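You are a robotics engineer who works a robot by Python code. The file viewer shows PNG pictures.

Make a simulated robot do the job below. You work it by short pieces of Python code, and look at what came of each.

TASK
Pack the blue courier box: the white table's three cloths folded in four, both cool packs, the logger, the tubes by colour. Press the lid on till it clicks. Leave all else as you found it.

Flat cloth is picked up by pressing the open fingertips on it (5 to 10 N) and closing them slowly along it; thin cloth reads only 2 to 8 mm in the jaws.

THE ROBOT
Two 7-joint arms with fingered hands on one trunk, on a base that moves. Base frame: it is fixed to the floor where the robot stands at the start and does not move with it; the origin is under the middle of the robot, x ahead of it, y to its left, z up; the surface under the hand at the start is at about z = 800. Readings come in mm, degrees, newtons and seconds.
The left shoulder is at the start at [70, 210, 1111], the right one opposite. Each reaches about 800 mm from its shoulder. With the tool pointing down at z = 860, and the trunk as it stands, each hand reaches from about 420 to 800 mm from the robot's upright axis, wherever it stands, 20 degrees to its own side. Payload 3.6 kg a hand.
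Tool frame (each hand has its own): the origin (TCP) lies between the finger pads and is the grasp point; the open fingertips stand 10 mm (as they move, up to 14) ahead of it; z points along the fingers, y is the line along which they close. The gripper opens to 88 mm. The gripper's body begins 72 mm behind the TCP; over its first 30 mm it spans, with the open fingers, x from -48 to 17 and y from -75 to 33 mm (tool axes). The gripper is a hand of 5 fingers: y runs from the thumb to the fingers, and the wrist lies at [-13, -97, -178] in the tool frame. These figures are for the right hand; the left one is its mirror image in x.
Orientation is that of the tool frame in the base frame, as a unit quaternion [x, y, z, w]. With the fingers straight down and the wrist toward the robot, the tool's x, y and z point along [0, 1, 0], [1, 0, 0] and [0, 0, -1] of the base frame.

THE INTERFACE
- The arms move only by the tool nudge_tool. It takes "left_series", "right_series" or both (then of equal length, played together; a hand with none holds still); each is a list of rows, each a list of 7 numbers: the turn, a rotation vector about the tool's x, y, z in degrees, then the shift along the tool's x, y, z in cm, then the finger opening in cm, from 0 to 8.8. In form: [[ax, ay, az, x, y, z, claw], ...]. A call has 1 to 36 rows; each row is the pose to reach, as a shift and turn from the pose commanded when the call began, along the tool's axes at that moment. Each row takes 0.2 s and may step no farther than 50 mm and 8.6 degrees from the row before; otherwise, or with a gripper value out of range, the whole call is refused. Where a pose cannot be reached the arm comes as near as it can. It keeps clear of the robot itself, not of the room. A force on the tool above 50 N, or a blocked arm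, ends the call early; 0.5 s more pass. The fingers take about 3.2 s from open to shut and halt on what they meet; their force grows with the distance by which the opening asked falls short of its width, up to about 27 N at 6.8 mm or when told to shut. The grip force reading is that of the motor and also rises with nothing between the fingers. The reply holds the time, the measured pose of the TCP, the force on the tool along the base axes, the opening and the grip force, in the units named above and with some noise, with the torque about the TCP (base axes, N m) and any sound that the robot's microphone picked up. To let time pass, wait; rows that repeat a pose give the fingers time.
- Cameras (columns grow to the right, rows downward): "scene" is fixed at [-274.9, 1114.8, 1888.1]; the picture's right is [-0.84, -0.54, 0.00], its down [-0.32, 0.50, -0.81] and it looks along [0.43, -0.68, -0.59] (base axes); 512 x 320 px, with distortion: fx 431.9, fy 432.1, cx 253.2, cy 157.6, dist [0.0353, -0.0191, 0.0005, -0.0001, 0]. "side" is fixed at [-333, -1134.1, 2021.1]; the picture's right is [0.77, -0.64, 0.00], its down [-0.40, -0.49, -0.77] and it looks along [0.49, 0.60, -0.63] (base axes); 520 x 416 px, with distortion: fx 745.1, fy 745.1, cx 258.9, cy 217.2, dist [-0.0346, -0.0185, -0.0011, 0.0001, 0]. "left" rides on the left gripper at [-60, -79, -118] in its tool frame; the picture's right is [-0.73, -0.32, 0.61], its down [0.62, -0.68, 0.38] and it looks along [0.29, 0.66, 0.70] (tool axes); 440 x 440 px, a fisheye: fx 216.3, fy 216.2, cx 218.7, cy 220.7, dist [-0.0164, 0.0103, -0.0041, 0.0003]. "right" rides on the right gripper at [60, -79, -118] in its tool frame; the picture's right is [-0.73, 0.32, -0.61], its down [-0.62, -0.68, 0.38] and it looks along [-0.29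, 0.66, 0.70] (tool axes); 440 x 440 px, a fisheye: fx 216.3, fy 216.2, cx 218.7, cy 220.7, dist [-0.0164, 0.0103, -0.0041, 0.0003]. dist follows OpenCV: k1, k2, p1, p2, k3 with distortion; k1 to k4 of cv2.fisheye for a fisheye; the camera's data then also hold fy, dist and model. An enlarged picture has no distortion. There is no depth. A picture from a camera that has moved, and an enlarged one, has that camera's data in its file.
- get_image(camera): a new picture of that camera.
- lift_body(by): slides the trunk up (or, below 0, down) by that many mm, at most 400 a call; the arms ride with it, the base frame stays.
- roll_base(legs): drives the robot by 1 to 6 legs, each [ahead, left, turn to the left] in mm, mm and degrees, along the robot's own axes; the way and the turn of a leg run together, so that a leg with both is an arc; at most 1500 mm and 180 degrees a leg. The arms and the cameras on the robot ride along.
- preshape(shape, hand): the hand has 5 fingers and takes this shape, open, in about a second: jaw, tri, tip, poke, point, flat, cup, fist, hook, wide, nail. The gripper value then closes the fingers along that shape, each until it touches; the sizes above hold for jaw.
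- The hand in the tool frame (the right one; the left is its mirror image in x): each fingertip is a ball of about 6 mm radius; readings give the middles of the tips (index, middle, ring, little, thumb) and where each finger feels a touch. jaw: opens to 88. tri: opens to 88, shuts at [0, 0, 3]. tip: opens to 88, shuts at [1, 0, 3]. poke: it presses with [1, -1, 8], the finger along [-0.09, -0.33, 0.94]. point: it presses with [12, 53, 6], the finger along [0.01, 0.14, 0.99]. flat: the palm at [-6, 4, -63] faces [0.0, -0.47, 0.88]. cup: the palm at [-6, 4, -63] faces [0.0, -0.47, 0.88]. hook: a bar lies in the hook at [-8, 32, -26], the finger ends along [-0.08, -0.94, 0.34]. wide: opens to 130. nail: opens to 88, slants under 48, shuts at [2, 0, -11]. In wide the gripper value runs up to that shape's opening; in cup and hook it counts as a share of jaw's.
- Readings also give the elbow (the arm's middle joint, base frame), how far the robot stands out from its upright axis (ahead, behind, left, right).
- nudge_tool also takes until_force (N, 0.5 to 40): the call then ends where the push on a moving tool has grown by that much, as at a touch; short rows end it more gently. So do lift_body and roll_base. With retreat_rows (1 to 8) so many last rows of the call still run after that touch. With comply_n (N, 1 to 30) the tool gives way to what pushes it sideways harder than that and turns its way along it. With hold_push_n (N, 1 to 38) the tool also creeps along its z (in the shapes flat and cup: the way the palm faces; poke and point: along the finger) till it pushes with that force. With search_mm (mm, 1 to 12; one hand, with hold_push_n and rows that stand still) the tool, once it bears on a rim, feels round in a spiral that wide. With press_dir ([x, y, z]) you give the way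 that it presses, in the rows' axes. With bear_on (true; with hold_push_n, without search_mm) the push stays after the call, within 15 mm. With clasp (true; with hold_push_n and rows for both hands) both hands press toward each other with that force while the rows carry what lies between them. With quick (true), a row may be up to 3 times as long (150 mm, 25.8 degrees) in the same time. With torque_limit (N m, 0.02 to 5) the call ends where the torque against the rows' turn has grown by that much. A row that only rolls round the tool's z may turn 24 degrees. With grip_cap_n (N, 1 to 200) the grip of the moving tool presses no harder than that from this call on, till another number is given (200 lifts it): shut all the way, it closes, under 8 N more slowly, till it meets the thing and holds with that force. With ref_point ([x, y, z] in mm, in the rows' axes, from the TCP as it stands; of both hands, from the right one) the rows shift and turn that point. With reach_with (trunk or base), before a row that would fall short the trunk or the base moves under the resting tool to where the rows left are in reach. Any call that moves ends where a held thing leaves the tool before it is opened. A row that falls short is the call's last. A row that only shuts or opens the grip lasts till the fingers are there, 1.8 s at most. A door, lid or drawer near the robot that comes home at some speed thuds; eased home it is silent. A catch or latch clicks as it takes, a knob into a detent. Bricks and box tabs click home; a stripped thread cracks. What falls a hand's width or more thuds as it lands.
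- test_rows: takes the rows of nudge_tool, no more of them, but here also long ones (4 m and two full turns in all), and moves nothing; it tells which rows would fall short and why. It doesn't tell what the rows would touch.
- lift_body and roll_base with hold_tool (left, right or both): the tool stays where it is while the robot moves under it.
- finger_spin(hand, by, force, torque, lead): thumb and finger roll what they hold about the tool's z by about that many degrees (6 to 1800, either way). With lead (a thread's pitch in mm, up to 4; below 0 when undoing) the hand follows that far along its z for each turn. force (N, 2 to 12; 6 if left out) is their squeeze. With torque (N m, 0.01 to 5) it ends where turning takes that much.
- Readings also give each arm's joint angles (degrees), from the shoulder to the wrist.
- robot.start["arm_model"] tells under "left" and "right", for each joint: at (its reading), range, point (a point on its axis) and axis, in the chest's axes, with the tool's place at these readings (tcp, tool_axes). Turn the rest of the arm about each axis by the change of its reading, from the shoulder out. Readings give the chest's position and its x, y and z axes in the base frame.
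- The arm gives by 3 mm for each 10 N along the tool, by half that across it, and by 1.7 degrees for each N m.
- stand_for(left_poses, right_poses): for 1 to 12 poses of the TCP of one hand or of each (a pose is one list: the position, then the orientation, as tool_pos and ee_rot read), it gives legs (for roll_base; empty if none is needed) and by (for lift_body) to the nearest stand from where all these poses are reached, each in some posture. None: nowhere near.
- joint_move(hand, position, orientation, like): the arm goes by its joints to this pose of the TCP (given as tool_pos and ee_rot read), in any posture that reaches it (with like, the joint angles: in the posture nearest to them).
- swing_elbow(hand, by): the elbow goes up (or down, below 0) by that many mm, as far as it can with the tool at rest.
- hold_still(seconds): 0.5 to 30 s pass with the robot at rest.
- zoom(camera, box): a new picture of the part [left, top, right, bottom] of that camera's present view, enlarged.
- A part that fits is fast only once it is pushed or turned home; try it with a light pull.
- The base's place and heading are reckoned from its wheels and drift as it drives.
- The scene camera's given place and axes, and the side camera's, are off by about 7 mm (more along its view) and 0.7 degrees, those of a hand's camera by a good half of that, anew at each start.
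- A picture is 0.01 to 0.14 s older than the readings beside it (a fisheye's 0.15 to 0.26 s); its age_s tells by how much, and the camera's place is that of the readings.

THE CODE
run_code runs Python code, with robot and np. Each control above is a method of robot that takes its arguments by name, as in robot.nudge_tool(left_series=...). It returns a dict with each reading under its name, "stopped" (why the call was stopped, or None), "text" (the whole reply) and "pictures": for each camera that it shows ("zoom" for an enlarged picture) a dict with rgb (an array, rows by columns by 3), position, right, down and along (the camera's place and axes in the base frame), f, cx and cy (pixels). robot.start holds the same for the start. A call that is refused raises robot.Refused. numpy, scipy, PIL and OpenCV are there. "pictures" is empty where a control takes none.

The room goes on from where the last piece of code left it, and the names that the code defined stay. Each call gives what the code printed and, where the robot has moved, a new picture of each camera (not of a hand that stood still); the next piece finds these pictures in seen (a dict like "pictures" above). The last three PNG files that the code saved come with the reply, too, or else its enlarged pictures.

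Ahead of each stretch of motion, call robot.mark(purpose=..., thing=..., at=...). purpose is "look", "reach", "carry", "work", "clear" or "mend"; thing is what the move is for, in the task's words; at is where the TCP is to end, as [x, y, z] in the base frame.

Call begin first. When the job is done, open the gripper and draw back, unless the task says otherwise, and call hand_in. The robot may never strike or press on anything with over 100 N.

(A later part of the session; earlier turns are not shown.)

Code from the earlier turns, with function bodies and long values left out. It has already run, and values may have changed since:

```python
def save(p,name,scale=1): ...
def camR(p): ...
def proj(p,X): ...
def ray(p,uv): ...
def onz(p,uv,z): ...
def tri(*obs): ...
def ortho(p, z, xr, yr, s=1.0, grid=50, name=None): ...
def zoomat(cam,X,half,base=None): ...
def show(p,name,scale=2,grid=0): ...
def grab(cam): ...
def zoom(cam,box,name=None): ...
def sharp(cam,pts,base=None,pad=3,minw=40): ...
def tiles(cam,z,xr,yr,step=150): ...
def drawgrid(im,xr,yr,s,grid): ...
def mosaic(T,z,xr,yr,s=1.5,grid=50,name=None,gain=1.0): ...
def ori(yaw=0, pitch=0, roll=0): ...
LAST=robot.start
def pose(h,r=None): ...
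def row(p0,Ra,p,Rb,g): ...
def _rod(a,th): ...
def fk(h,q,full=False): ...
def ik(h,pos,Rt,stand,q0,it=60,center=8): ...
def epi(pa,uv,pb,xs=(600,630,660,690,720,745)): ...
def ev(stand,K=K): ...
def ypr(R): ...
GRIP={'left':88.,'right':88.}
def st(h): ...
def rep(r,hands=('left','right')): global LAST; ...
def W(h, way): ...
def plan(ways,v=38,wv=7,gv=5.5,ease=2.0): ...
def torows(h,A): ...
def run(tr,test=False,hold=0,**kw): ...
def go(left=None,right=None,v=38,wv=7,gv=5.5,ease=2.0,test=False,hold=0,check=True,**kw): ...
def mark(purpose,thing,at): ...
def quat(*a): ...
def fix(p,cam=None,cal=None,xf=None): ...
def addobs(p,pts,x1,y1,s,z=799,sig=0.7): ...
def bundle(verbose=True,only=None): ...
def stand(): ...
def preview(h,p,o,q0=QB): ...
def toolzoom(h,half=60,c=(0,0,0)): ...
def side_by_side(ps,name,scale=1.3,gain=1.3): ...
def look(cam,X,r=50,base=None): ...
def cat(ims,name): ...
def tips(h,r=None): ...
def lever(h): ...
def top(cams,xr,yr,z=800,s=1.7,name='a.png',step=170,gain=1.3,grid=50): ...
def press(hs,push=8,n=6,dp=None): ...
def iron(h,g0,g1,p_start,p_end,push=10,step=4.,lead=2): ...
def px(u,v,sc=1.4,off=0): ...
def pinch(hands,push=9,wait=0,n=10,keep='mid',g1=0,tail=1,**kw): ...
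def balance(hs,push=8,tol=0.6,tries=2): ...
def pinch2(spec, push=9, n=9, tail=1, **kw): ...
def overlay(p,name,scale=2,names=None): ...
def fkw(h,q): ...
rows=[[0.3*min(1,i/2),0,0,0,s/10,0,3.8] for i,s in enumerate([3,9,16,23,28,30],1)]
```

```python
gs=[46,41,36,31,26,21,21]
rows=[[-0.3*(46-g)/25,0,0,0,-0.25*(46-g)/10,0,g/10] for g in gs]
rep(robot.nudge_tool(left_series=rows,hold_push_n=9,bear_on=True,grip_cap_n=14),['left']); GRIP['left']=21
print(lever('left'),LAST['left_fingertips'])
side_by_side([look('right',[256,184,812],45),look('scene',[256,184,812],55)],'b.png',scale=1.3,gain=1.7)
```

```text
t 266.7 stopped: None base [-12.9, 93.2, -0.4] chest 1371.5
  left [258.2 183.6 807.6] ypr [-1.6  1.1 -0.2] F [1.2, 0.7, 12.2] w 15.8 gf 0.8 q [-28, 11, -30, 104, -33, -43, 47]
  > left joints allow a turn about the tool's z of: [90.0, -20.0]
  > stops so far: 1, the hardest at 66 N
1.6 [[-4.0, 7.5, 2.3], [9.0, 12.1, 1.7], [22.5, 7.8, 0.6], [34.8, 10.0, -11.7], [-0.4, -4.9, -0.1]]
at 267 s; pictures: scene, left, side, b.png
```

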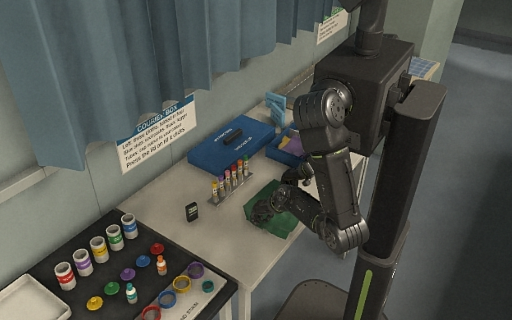

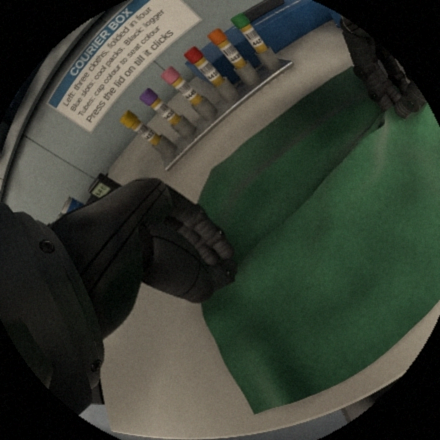

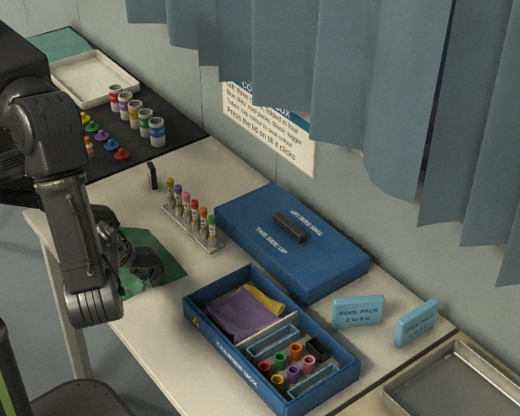

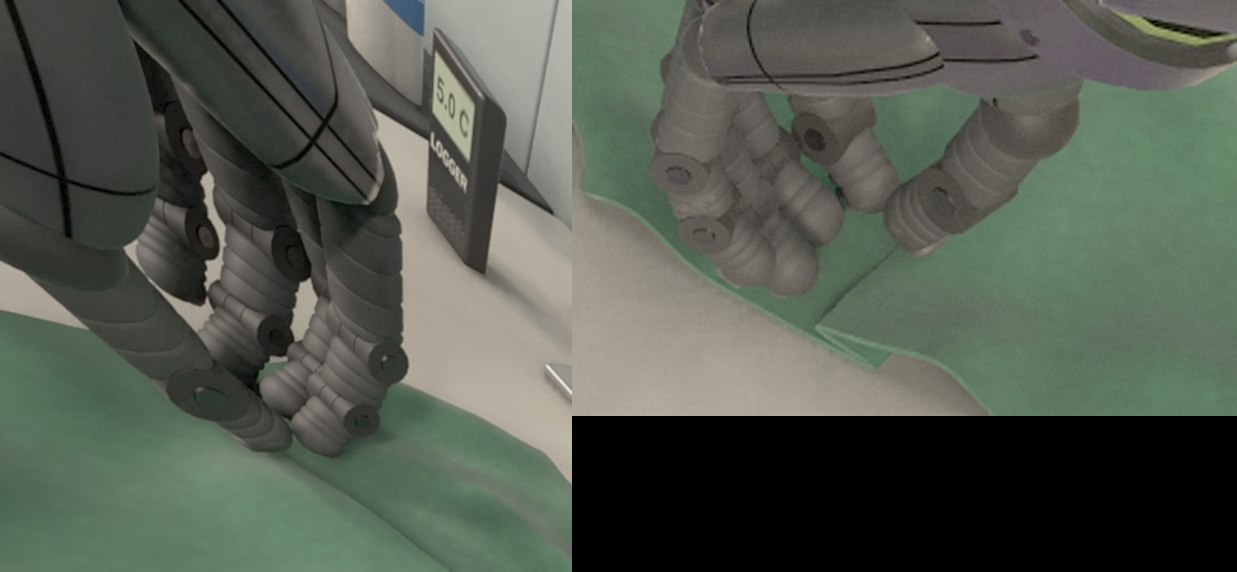

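```python
T=top(['left','right','scene'],(120,420),(60,260),z=801,s=2.8,name='a.png',step=100,gain=1.6,grid=20)
```

```text
at 267 s; pictures: a.png
```

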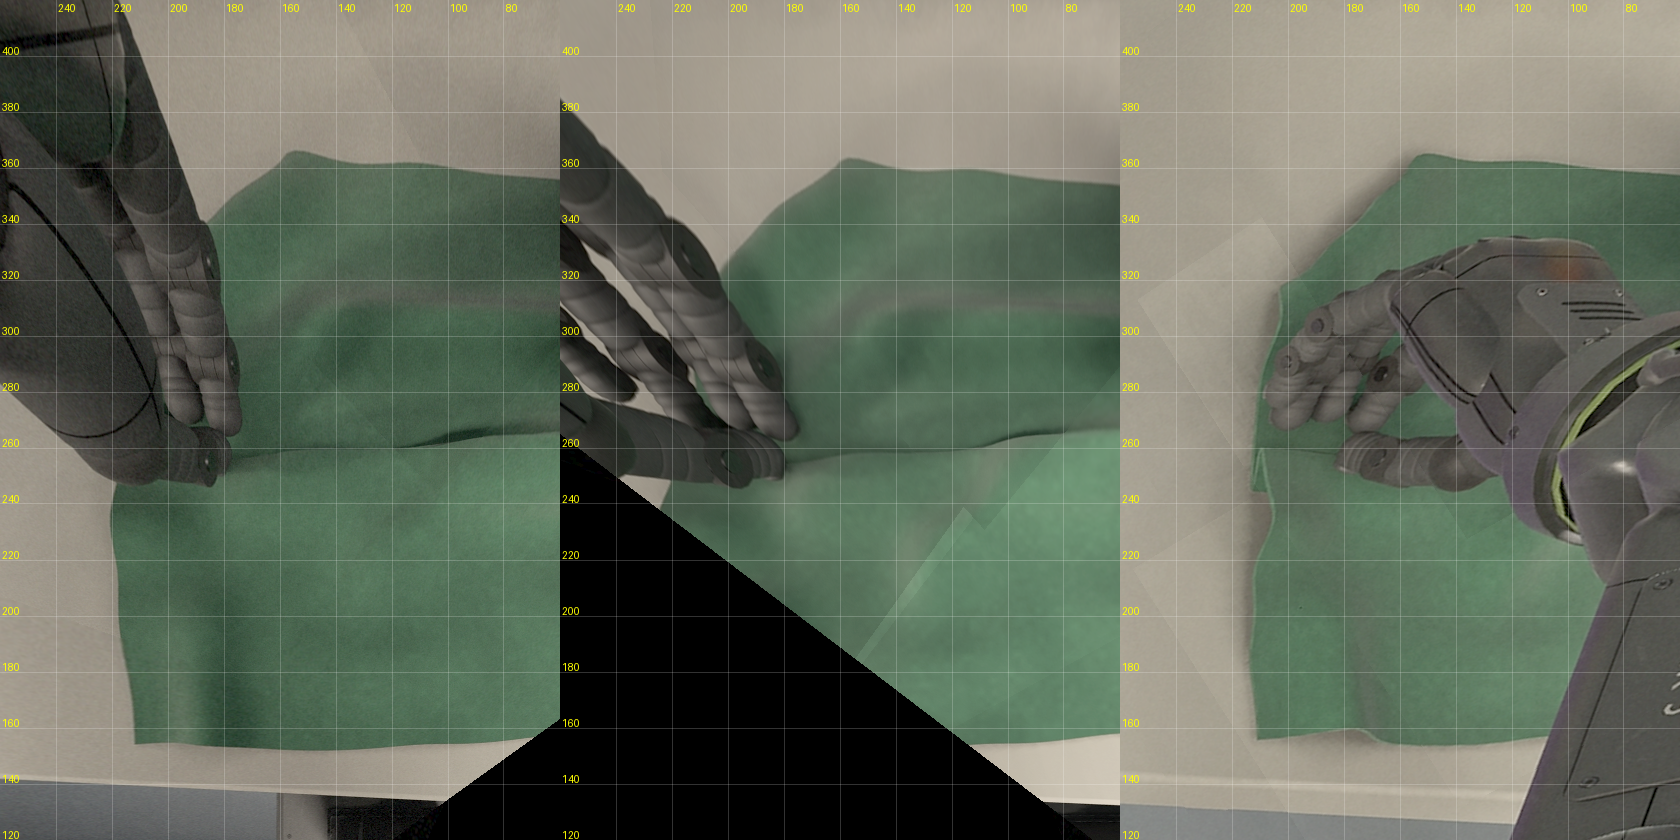

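```python
mark('mend','green cloth',[259.5,184,810])
go(left=[[258,184,820,-2,1,0,15],[259,184,826,-2,0.6,0,30],[259.5,184,823,-2,0.4,0,45],[259.5,184,813,-2,0.3,0,45]],v=20,ease=1)
press(['left'],push=8,n=6)
side_by_side([look('right',[256,184,812],45),look('scene',[256,184,812],55)],'b.png',scale=1.3,gain=1.7)
```

```text
t 269.0 stopped: None base [-12.9, 93.2, -0.4] chest 1371.4
  left [258.  184.2 809.9] ypr [-2.1  0.1  0.2] F [-0.1, 0.9, 1.6] w 44.1 gf 0.0 q [-28, 12, -30, 105, -31, -45, 45]
  > left joints allow a turn about the tool's z of: [290.0, -20.0]
  > stops so far: 1, the hardest at 66 N
t 270.6 stopped: None base [-12.9, 93.2, -0.4] chest 1371.5
  left [258.2 184.3 809.3] ypr [-2.3  0.2  0.2] F [-0.7, 1.7, 8.6] w 44.6 gf 0.1 q [-28, 11, -30, 104, -31, -45, 45]
  > left_mean force: [-0.22, 1.17, 6.57]
  > right_mean force: [0.32, 0.15, 1.77]
  > left joints allow a turn about the tool's z of: [290.0, -20.0]
  > stops so far: 1, the hardest at 66 N
left lever -7.1 tips [[285.8, 178.5, 806.6], [286.7, 192.9, 806.1], [288.8, 206.4, 809.9], [227.8, 185.4, 807.1]]
at 271 s; pictures: scene, left, side, b.png
```

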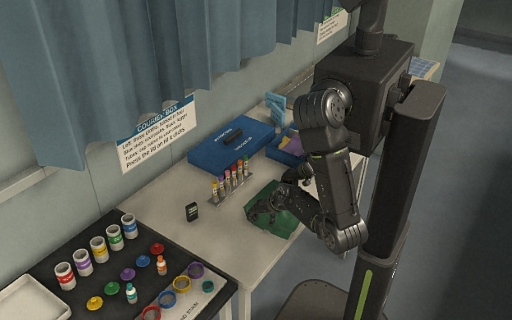

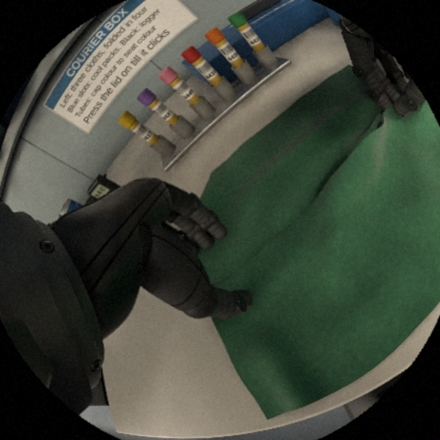

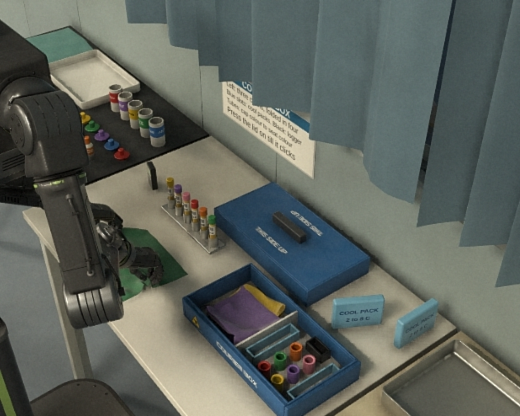

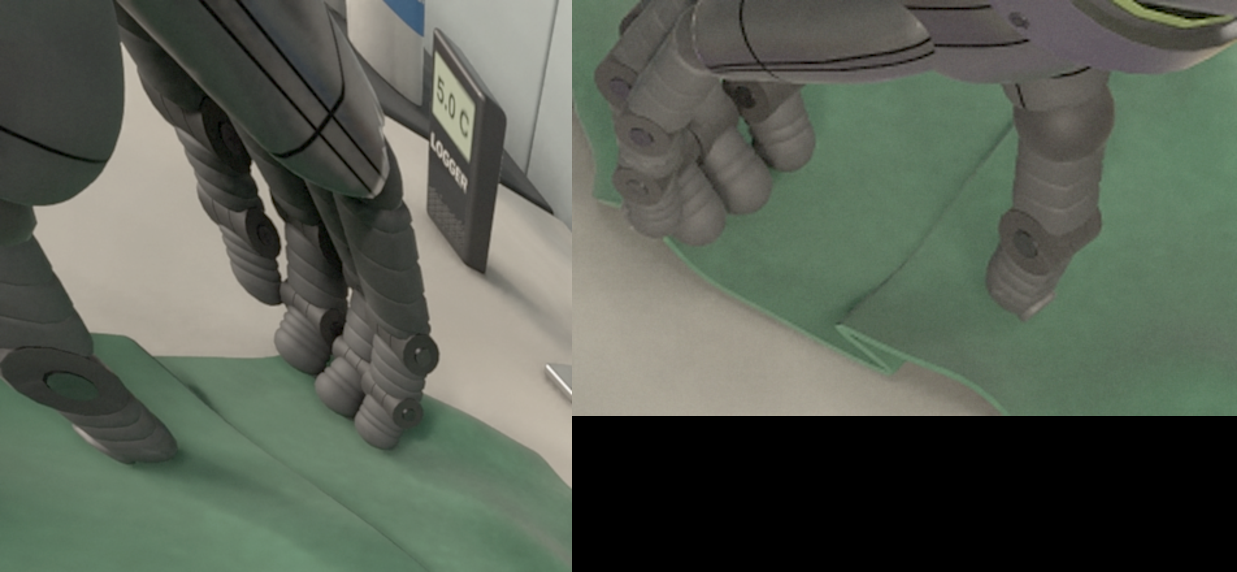

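```python
mark('work','green cloth',[238,184,810])
pinch2({'left':(-0.46,0.1,1.5)},push=9,n=10,tail=2,grip_cap_n=14)
side_by_side([look('right',[240,184,812],45),look('scene',[240,184,812],55)],'b.png',scale=1.3,gain=1.7)
```

```text
t 273.8 stopped: None base [-12.9, 93.2, -0.4] chest 1371.5
  left [238.6 184.3 808.2] ypr [-2.2  1.9 -0.1] F [2.7, -0.4, 10.8] w 10.3 gf 13.9 q [-32, 11, -29, 105, -36, -41, 48]
  > left_mean force: [2.55, 0.06, 9.89]
  > right_mean force: [0.33, 0.51, 1.91]
  > left joints allow a turn about the tool's z of: [100.0, -20.0]
  > stops so far: 1, the hardest at 66 N
left [[-5.2, 10.2, 1.1], [10.0, 8.4, 2.3], [22.5, 4.7, 1.3], [36.6, 7.3, -9.6], [-1.8, -2.5, -0.8]]
at 274 s; pictures: scene, left, side, b.png
```

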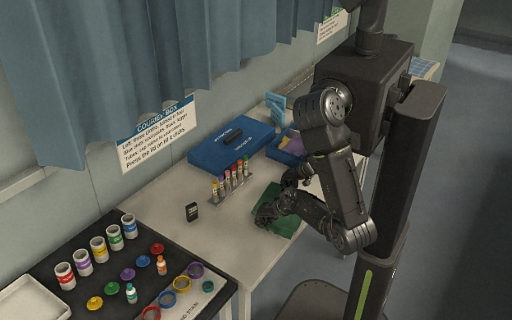

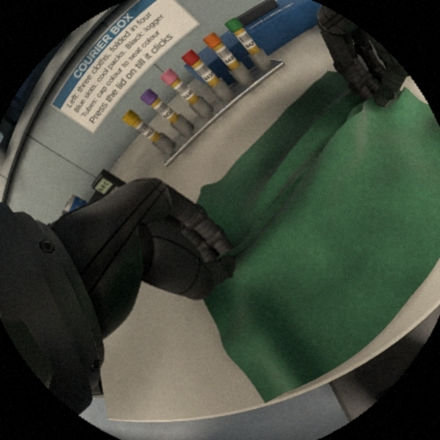

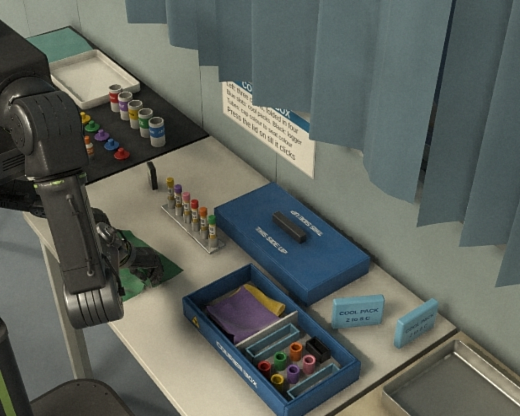

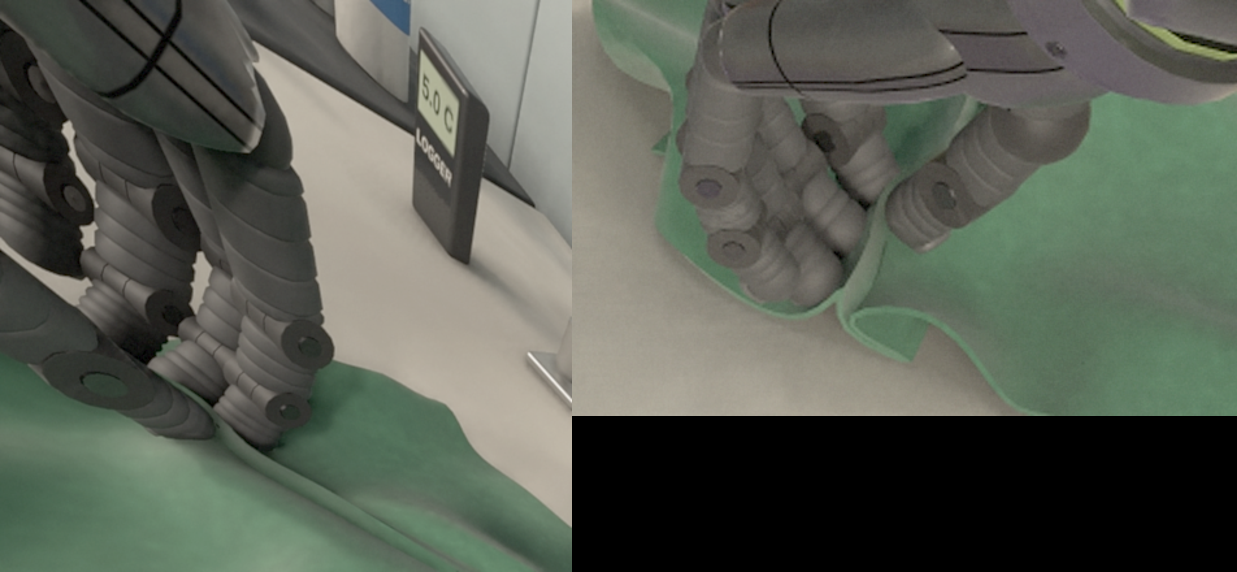

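```python
T=top(['left','right'],(100,420),(-70,260),z=801,s=2.3,name='a.png',step=110,gain=1.6)
side_by_side([look('scene',[250,195,806],80),look('side',[250,0,806],110)],'b.png',scale=1.6,gain=1.7)
```

```text
at 274 s; pictures: a.png, b.png
```

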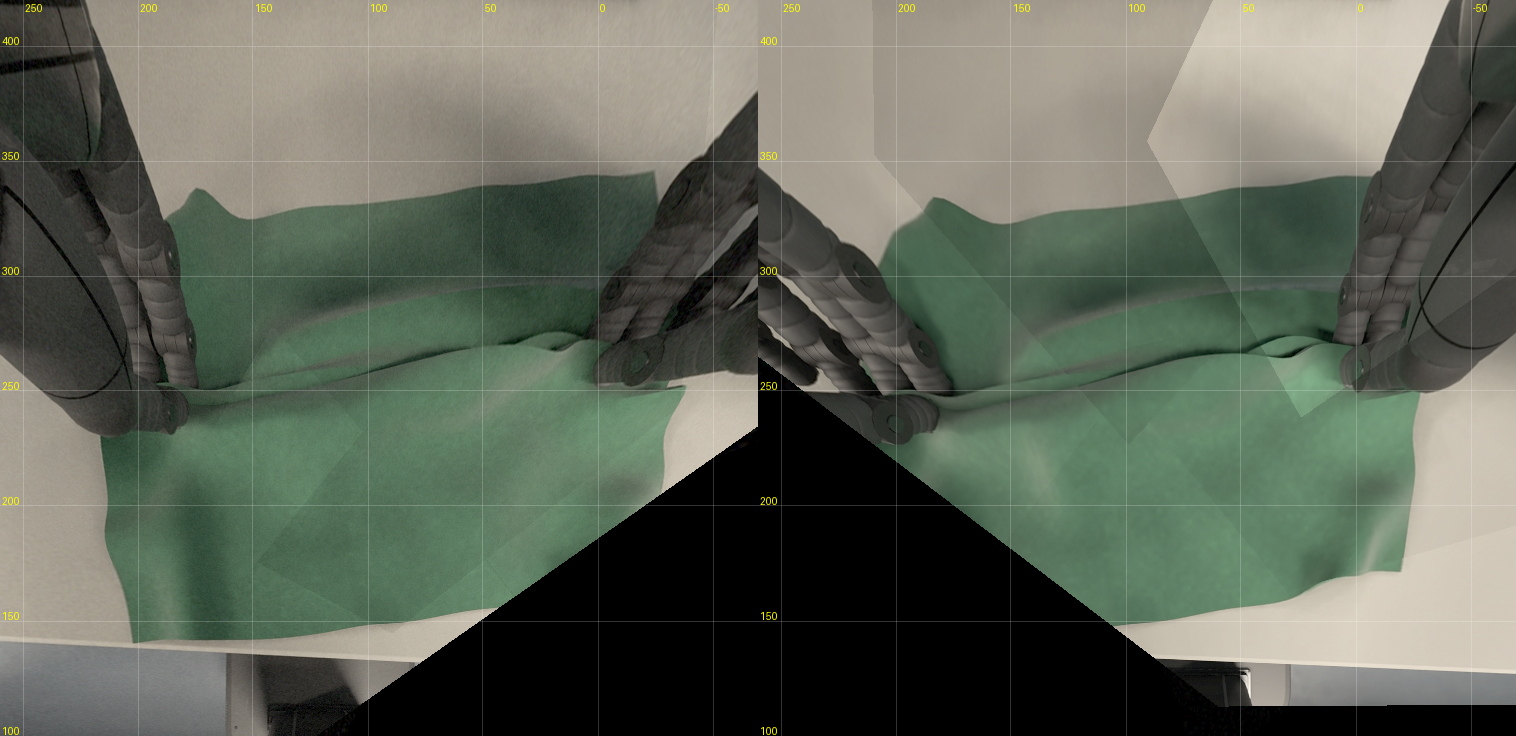

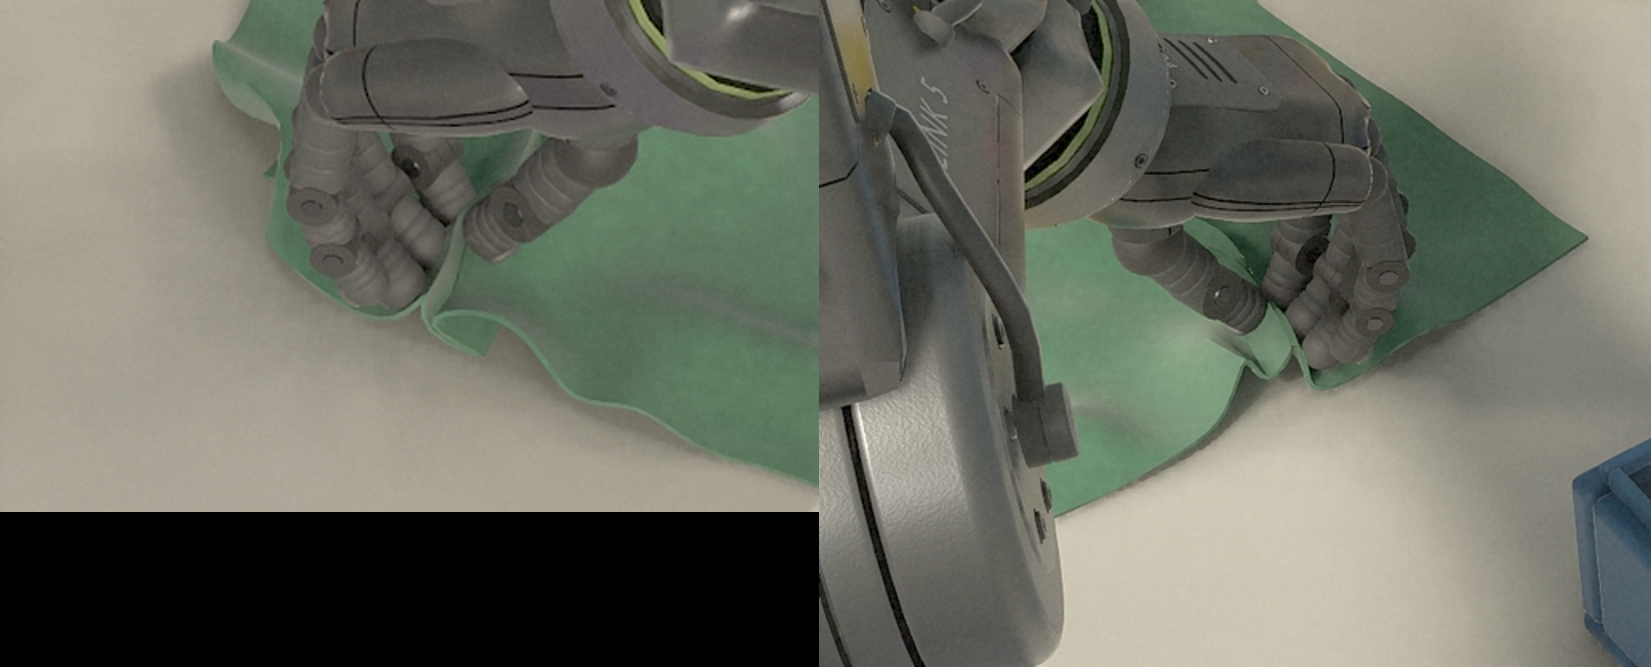

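```python
mark('work','green cloth',[300,4,950])
go(left=[[242,184,835,-2,2,0],[275,186,905,-2,4,0],[300,187,958,-2,6,0]],right=[[257,4,835,0,2,0],[278,4,905,0,4,0],[300,4,958,0,6,0]],v=20)
pl=look('left',[300,100,890],130); pr=look('right',[300,90,890],130)
side_by_side([pl,pr],'a.png',scale=1.5,gain=1.6)
side_by_side([look('scene',[300,150,890],130),look('side',[300,30,890],130)],'b.png',scale=1.6,gain=1.6)
```

```text
t 276.7 stopped: None base [-12.9, 93.2, -0.4] chest 1370.9
  left [299.2 187.4 953.7] ypr [-2.1  5.6  0.3] F [0.3, 0.9, -0.1] w 4.4 gf 13.7 q [-26, 14, -31, 131, -25, -66, 34]
  right [300.4   4.3 957.3] ypr [ 0.2  6.  -0.3] F [0.6, -0.4, -0.4] w 9.7 gf 13.8 q [-16, 25, -44, 131, -27, -74, 50]
  > left joints allow a turn about the tool's z of: [290.0, -30.0]
  > right joints allow a turn about the tool's z of: [40.0, -300.0]
  > stops so far: 1, the hardest at 66 N
at 277 s; pictures: scene, right, left, side, a.png, b.png
```

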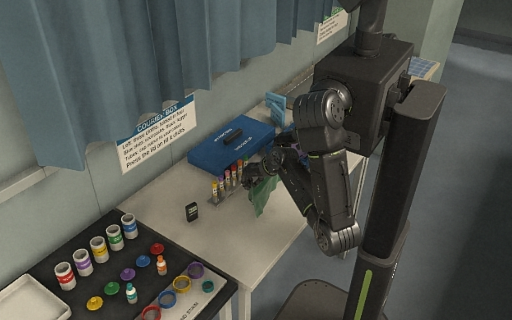

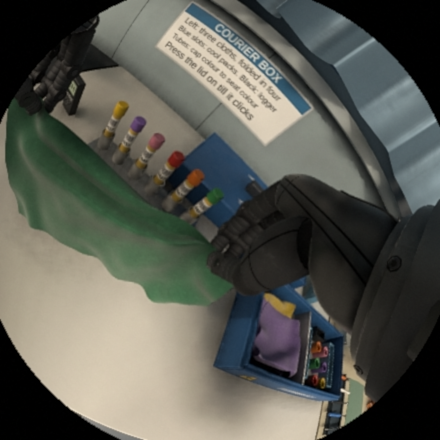

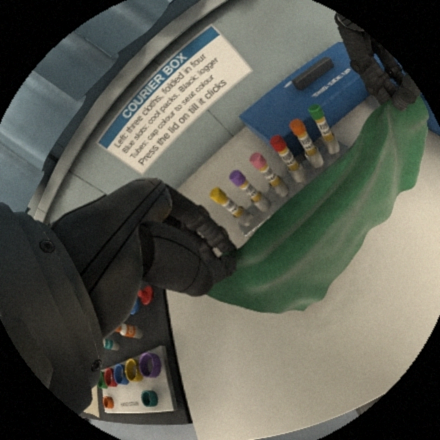

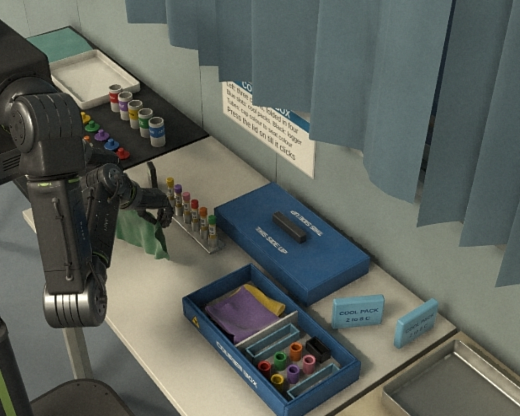

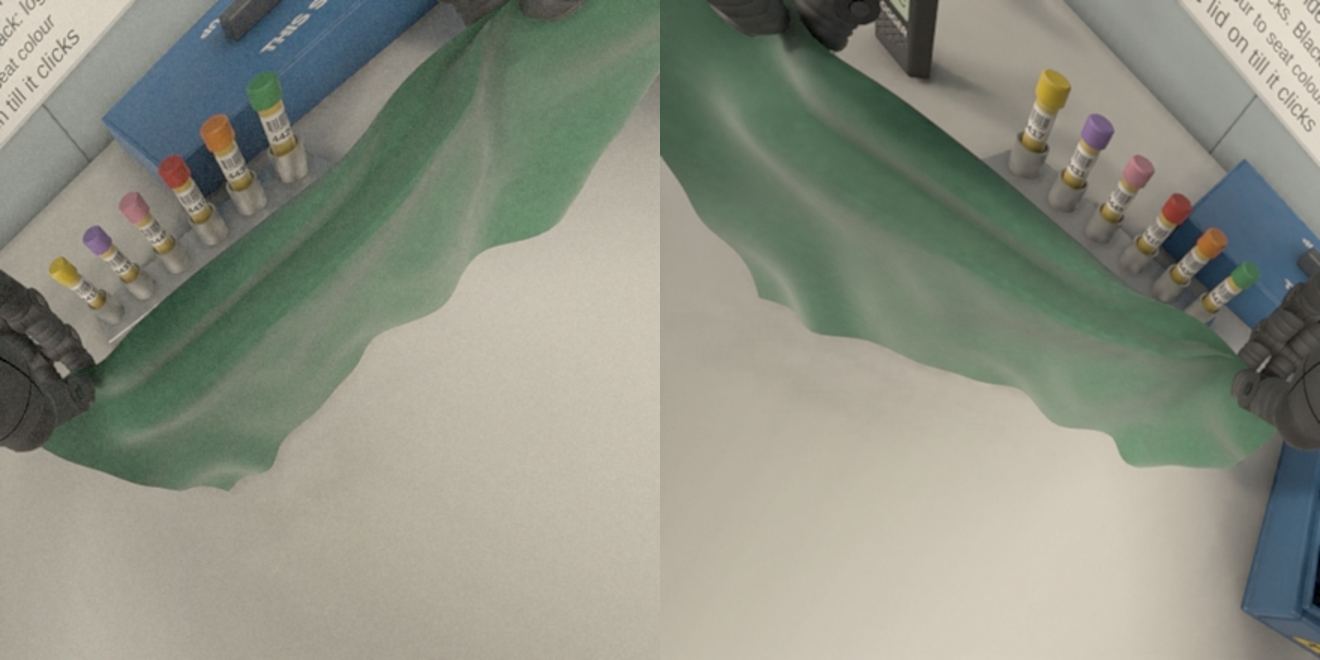

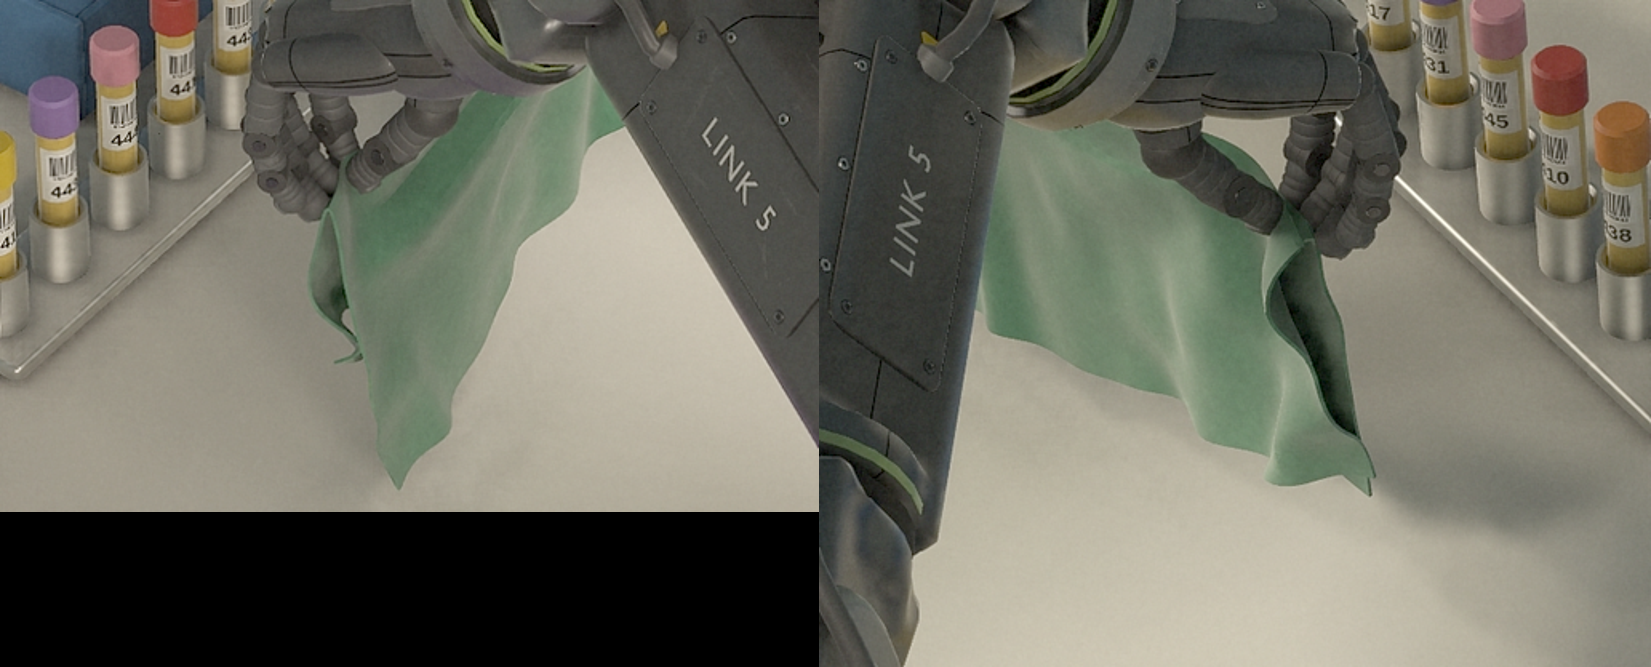

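```python
xs=[(262,972,8),(238,968,8),(256,928,4),(312,872,-5),(368,822,-12)]
L=[[x,187,z,-2,p,0] for (x,z,p) in xs]
Rr=[[x,4,z,0,p,0] for (x,z,p) in xs]
go(left=L,right=Rr,v=24,test=True)
for h,W_ in (('left',L),('right',Rr)):
    q=LAST[h+'_joint angles']
    for w in W_:
        q,e,m,el=ik(h,w[:3],ori(*w[3:6]),stand(),q); print(h,np.round(q),round(e),round(m))
```

```text
13 rows: ['every row is in reach']
left [-37.  15. -32. 138. -33. -61.  36.] 0 6
left [-40.  18. -35. 139. -38. -60.  41.] 0 5
left [-35.  17. -32. 131. -31. -60.  40.] 0 13
left [-19.  14. -30. 115. -16. -65.  35.] 0 16
left [ -2.  15. -35.  95.  -4. -65.  38.] 0 16
right [-36.  14. -34. 137. -36. -63.  37.] 0 7
right [-40.  15. -36. 138. -40. -60.  41.] 0 6
right [-35.  14. -33. 130. -33. -60.  40.] 0 14
right [-19.  11. -30. 114. -18. -65.  35.] 0 16
right [ -2.  12. -35.  94.  -6. -65.  38.] 0 16
at 277 s; pictures: scene, side
```

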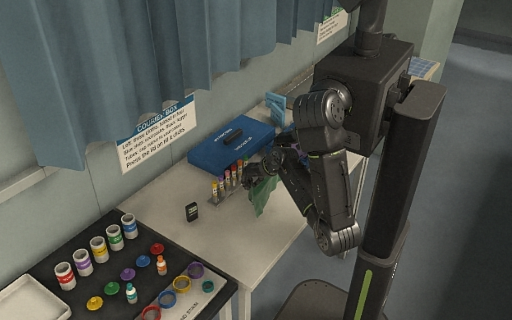

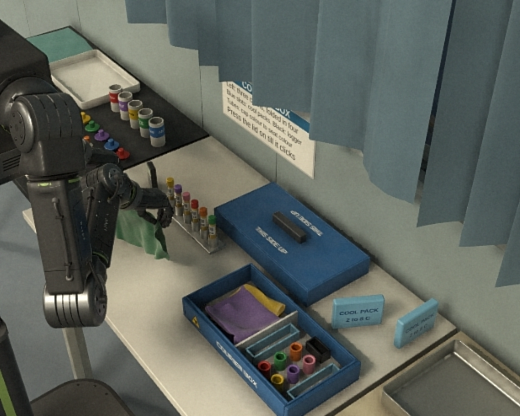

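```python
xs=[(255,970,8),(222,962,8),(236,926,4),(290,872,-5),(346,823,-12)]
L=[[x,187,z,-2,p,0] for (x,z,p) in xs]
Rr=[[x,4,z,0,p,0] for (x,z,p) in xs]
mark('work','green cloth',[346,4,823])
go(left=L,right=Rr,v=20)
T=top(['left','right','scene'],(130,400),(-70,260),z=802,s=1.8,name='a.png',step=110,gain=1.6)
side_by_side([look('scene',[290,190,810],110),look('side',[290,10,810],110)],'b.png',scale=1.6,gain=1.6)
```

```text
t 280.9 stopped: None base [-12.9, 93.2, -0.4] chest 1371.2
  left [347.  186.3 822.9] ypr [ -2.1 -11.9  -0.2] F [-0.8, 0.5, 0.4] w 4.6 gf 14.0 q [-6, 13, -32, 98, -7, -64, 35]
  right [347.3   4.5 822.3] ypr [ -0.1 -12.    0.3] F [-0.3, 0.3, -0.3] w 9.7 gf 13.8 q [-4, 14, -35, 97, -7, -65, 40]
  > left joints allow a turn about the tool's z of: [160.0, -40.0]
  > right joints allow a turn about the tool's z of: [40.0, -160.0]
  > stops so far: 1, the hardest at 66 N
at 281 s; pictures: scene, right, left, side, a.png, b.png
```

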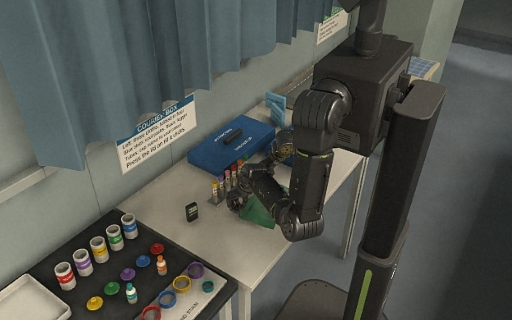

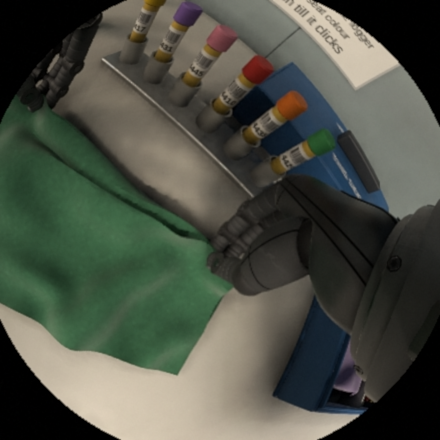

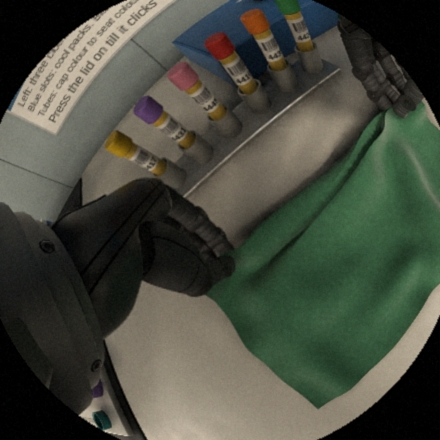

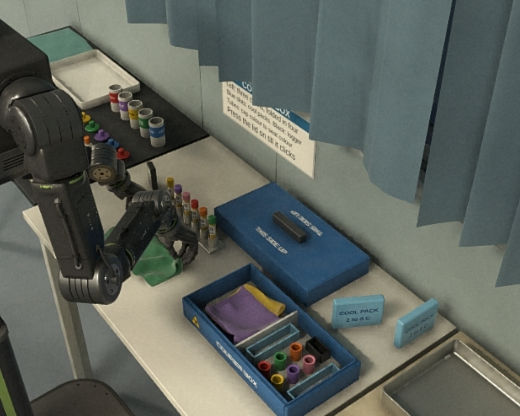

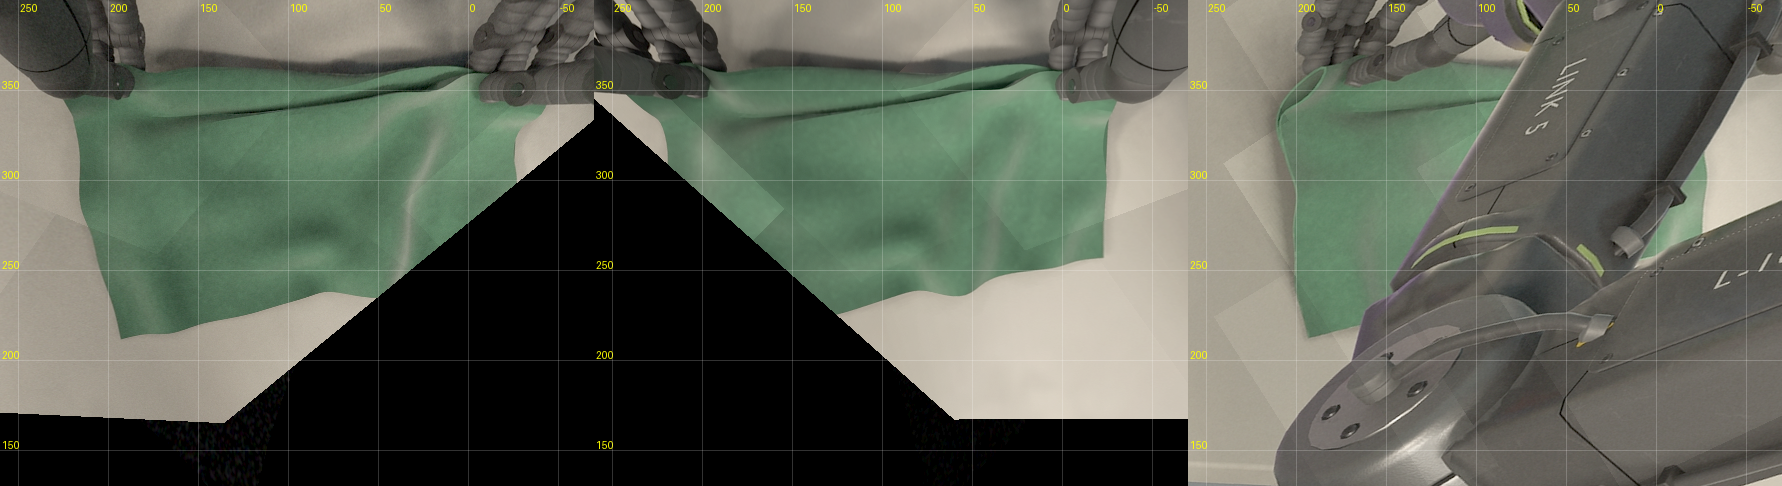

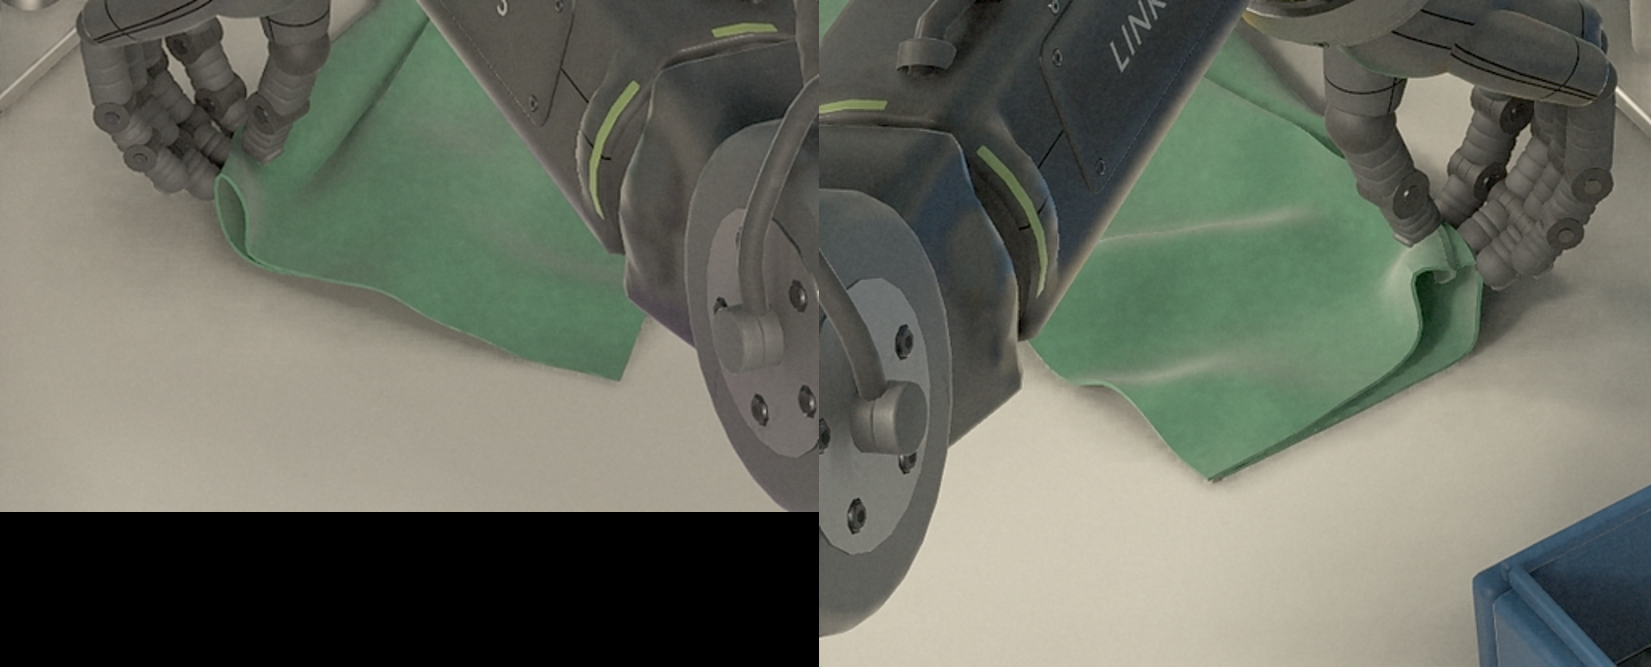

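```python
mark('clear','green cloth',[262,178,868])
go(left=[[349,187,822,-2,-12,0,14],[350,187,842,-3,-9,0,28],[320,184,866,-8,-4,0,32],[268,178,870,-14,0,0,32]],v=24)
T=top(['left','right','scene'],(170,400),(40,260),z=802,s=2.6,name='a.png',step=110,gain=1.6,grid=20)
side_by_side([look('scene',[290,190,810],90),look('left',[280,170,805],80)],'b.png',scale=1.6,gain=1.6)
```

```text
t 283.6 stopped: None base [-12.9, 93.2, -0.4] chest 1371.2
  left [268.4 177.7 869.8] ypr [-13.8  -0.2  -0. ] F [-0.2, 0.6, 0.2] w 30.8 gf 0.1 q [-24, 22, -36, 118, -18, -54, 35]
  > left joints allow a turn about the tool's z of: [280.0, -40.0]
  > stops so far: 1, the hardest at 66 N
at 284 s; pictures: scene, left, side, a.png, b.png
```

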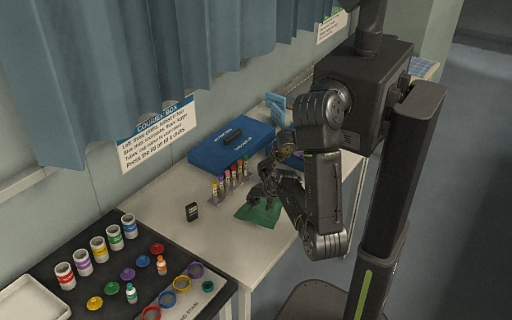

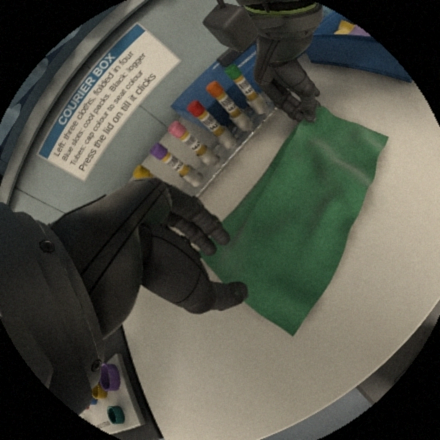

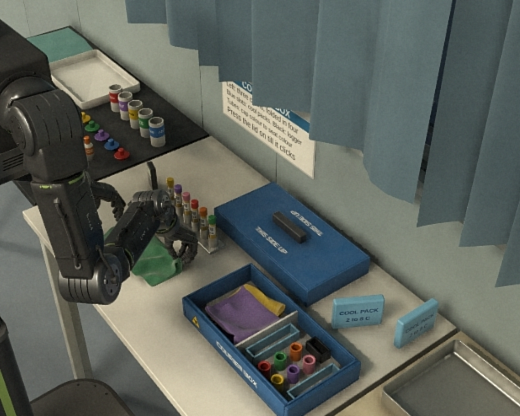

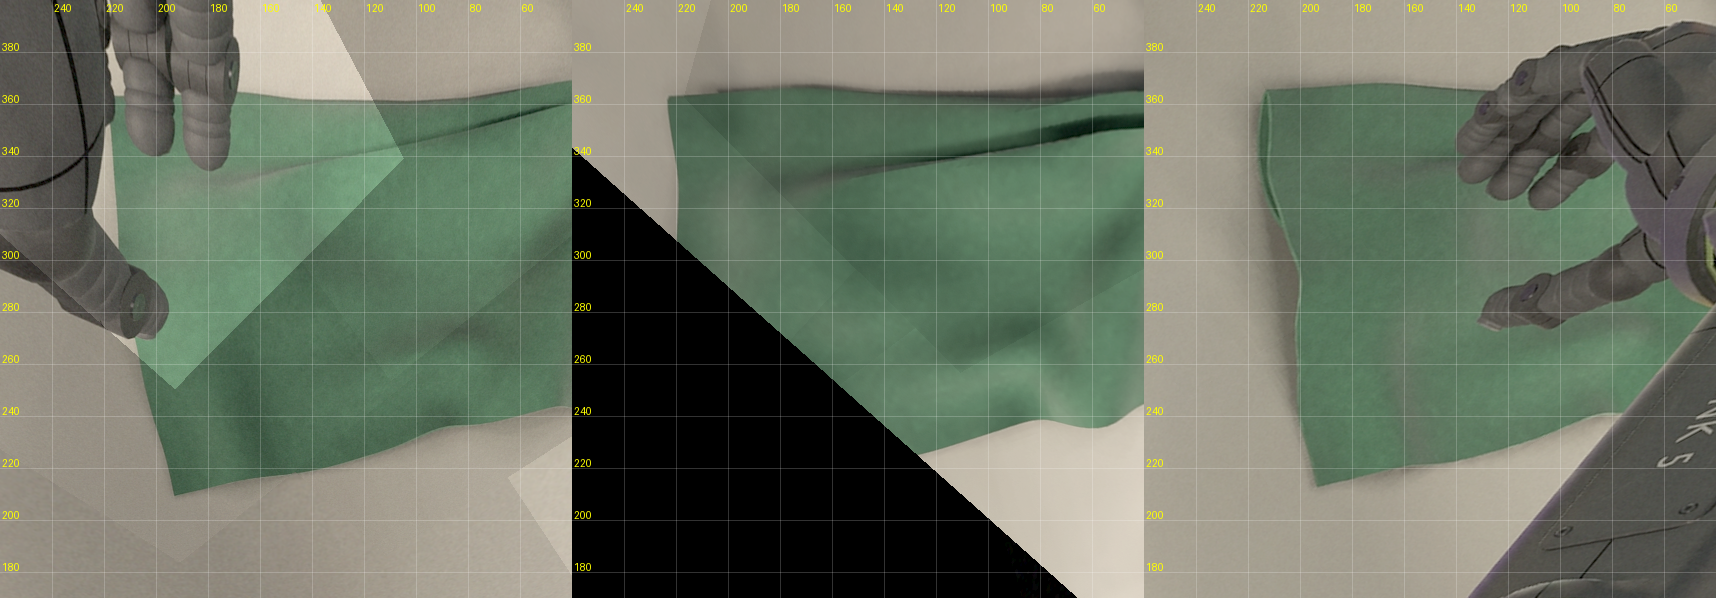

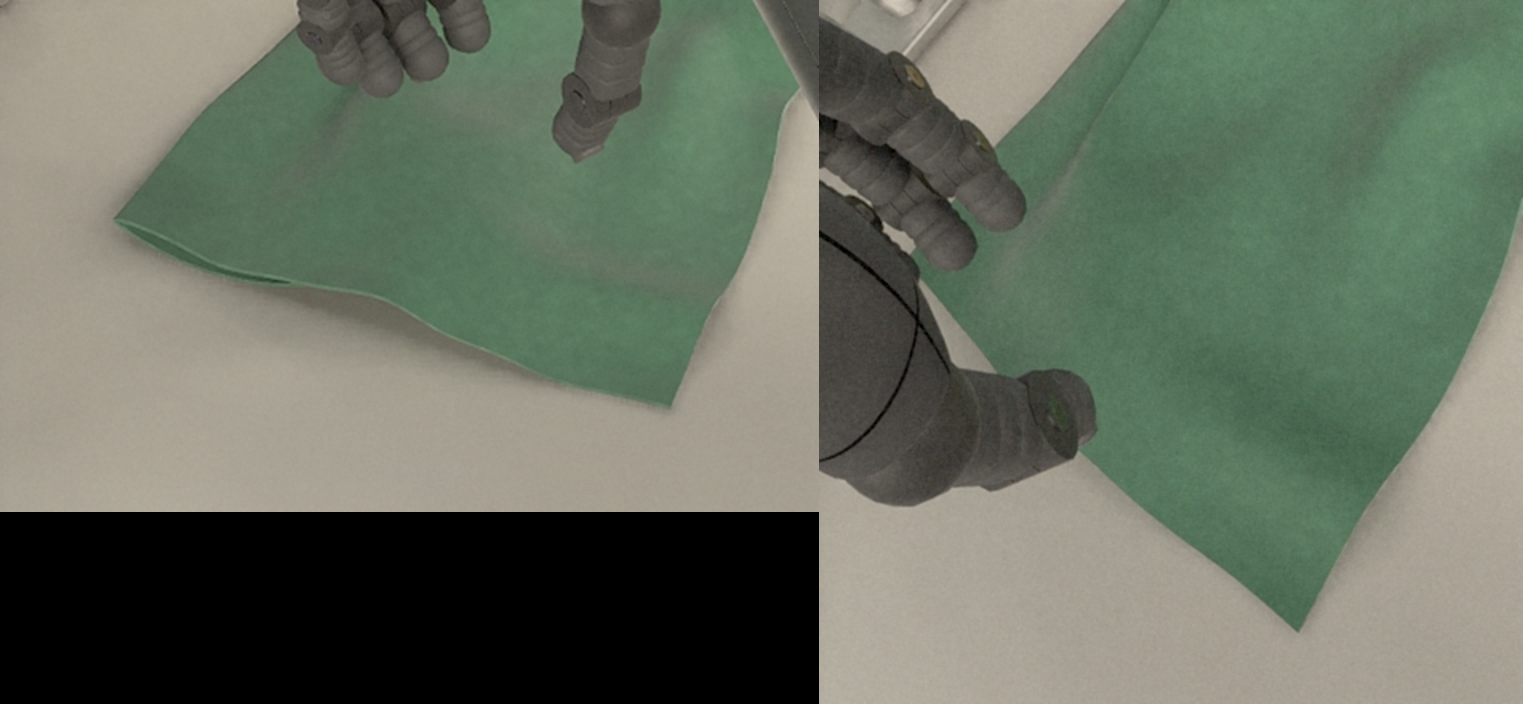

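```python
L=[[248,168,858,-42,0.5,0,38],[235,162,832,-66,0.3,0,38],[234.5,161.5,813,-68,0.3,0,38]]
go(left=L,test=True)
q=LAST['left_joint angles']
for w in L+[[280,165,880,-68,0,0],[355,170,895,-68,0,0],[297,175,822,-68,0,0]]:
    q,e,m,el=ik('left',w[:3],ori(*w[3:6]),stand(),q); print(np.round(q),round(e),round(m),el.round())
```

```text
10 rows: ['every row is in reach']
[-12.  38. -51. 117.  -0. -43.  22.] 0 27 [  23.  476. 1119.]
[  6.  44. -70. 109.  19. -33.   3.] 0 35 [  93.  497. 1135.]
[  9.  43. -73. 105.  21. -29.   1.] 0 39 [ 102.  491. 1132.]
[ 20.  48. -75. 115.  30. -37.   2.] 0 29 [ 141.  510. 1161.]
[ 34.  46. -80. 106.  47. -36.  -5.] 0 38 [ 193.  502. 1180.]
[ 23.  44. -81. 100.  34. -27.  -2.] 0 44 [ 155.  493. 1151.]
at 284 s; pictures: scene, side
```

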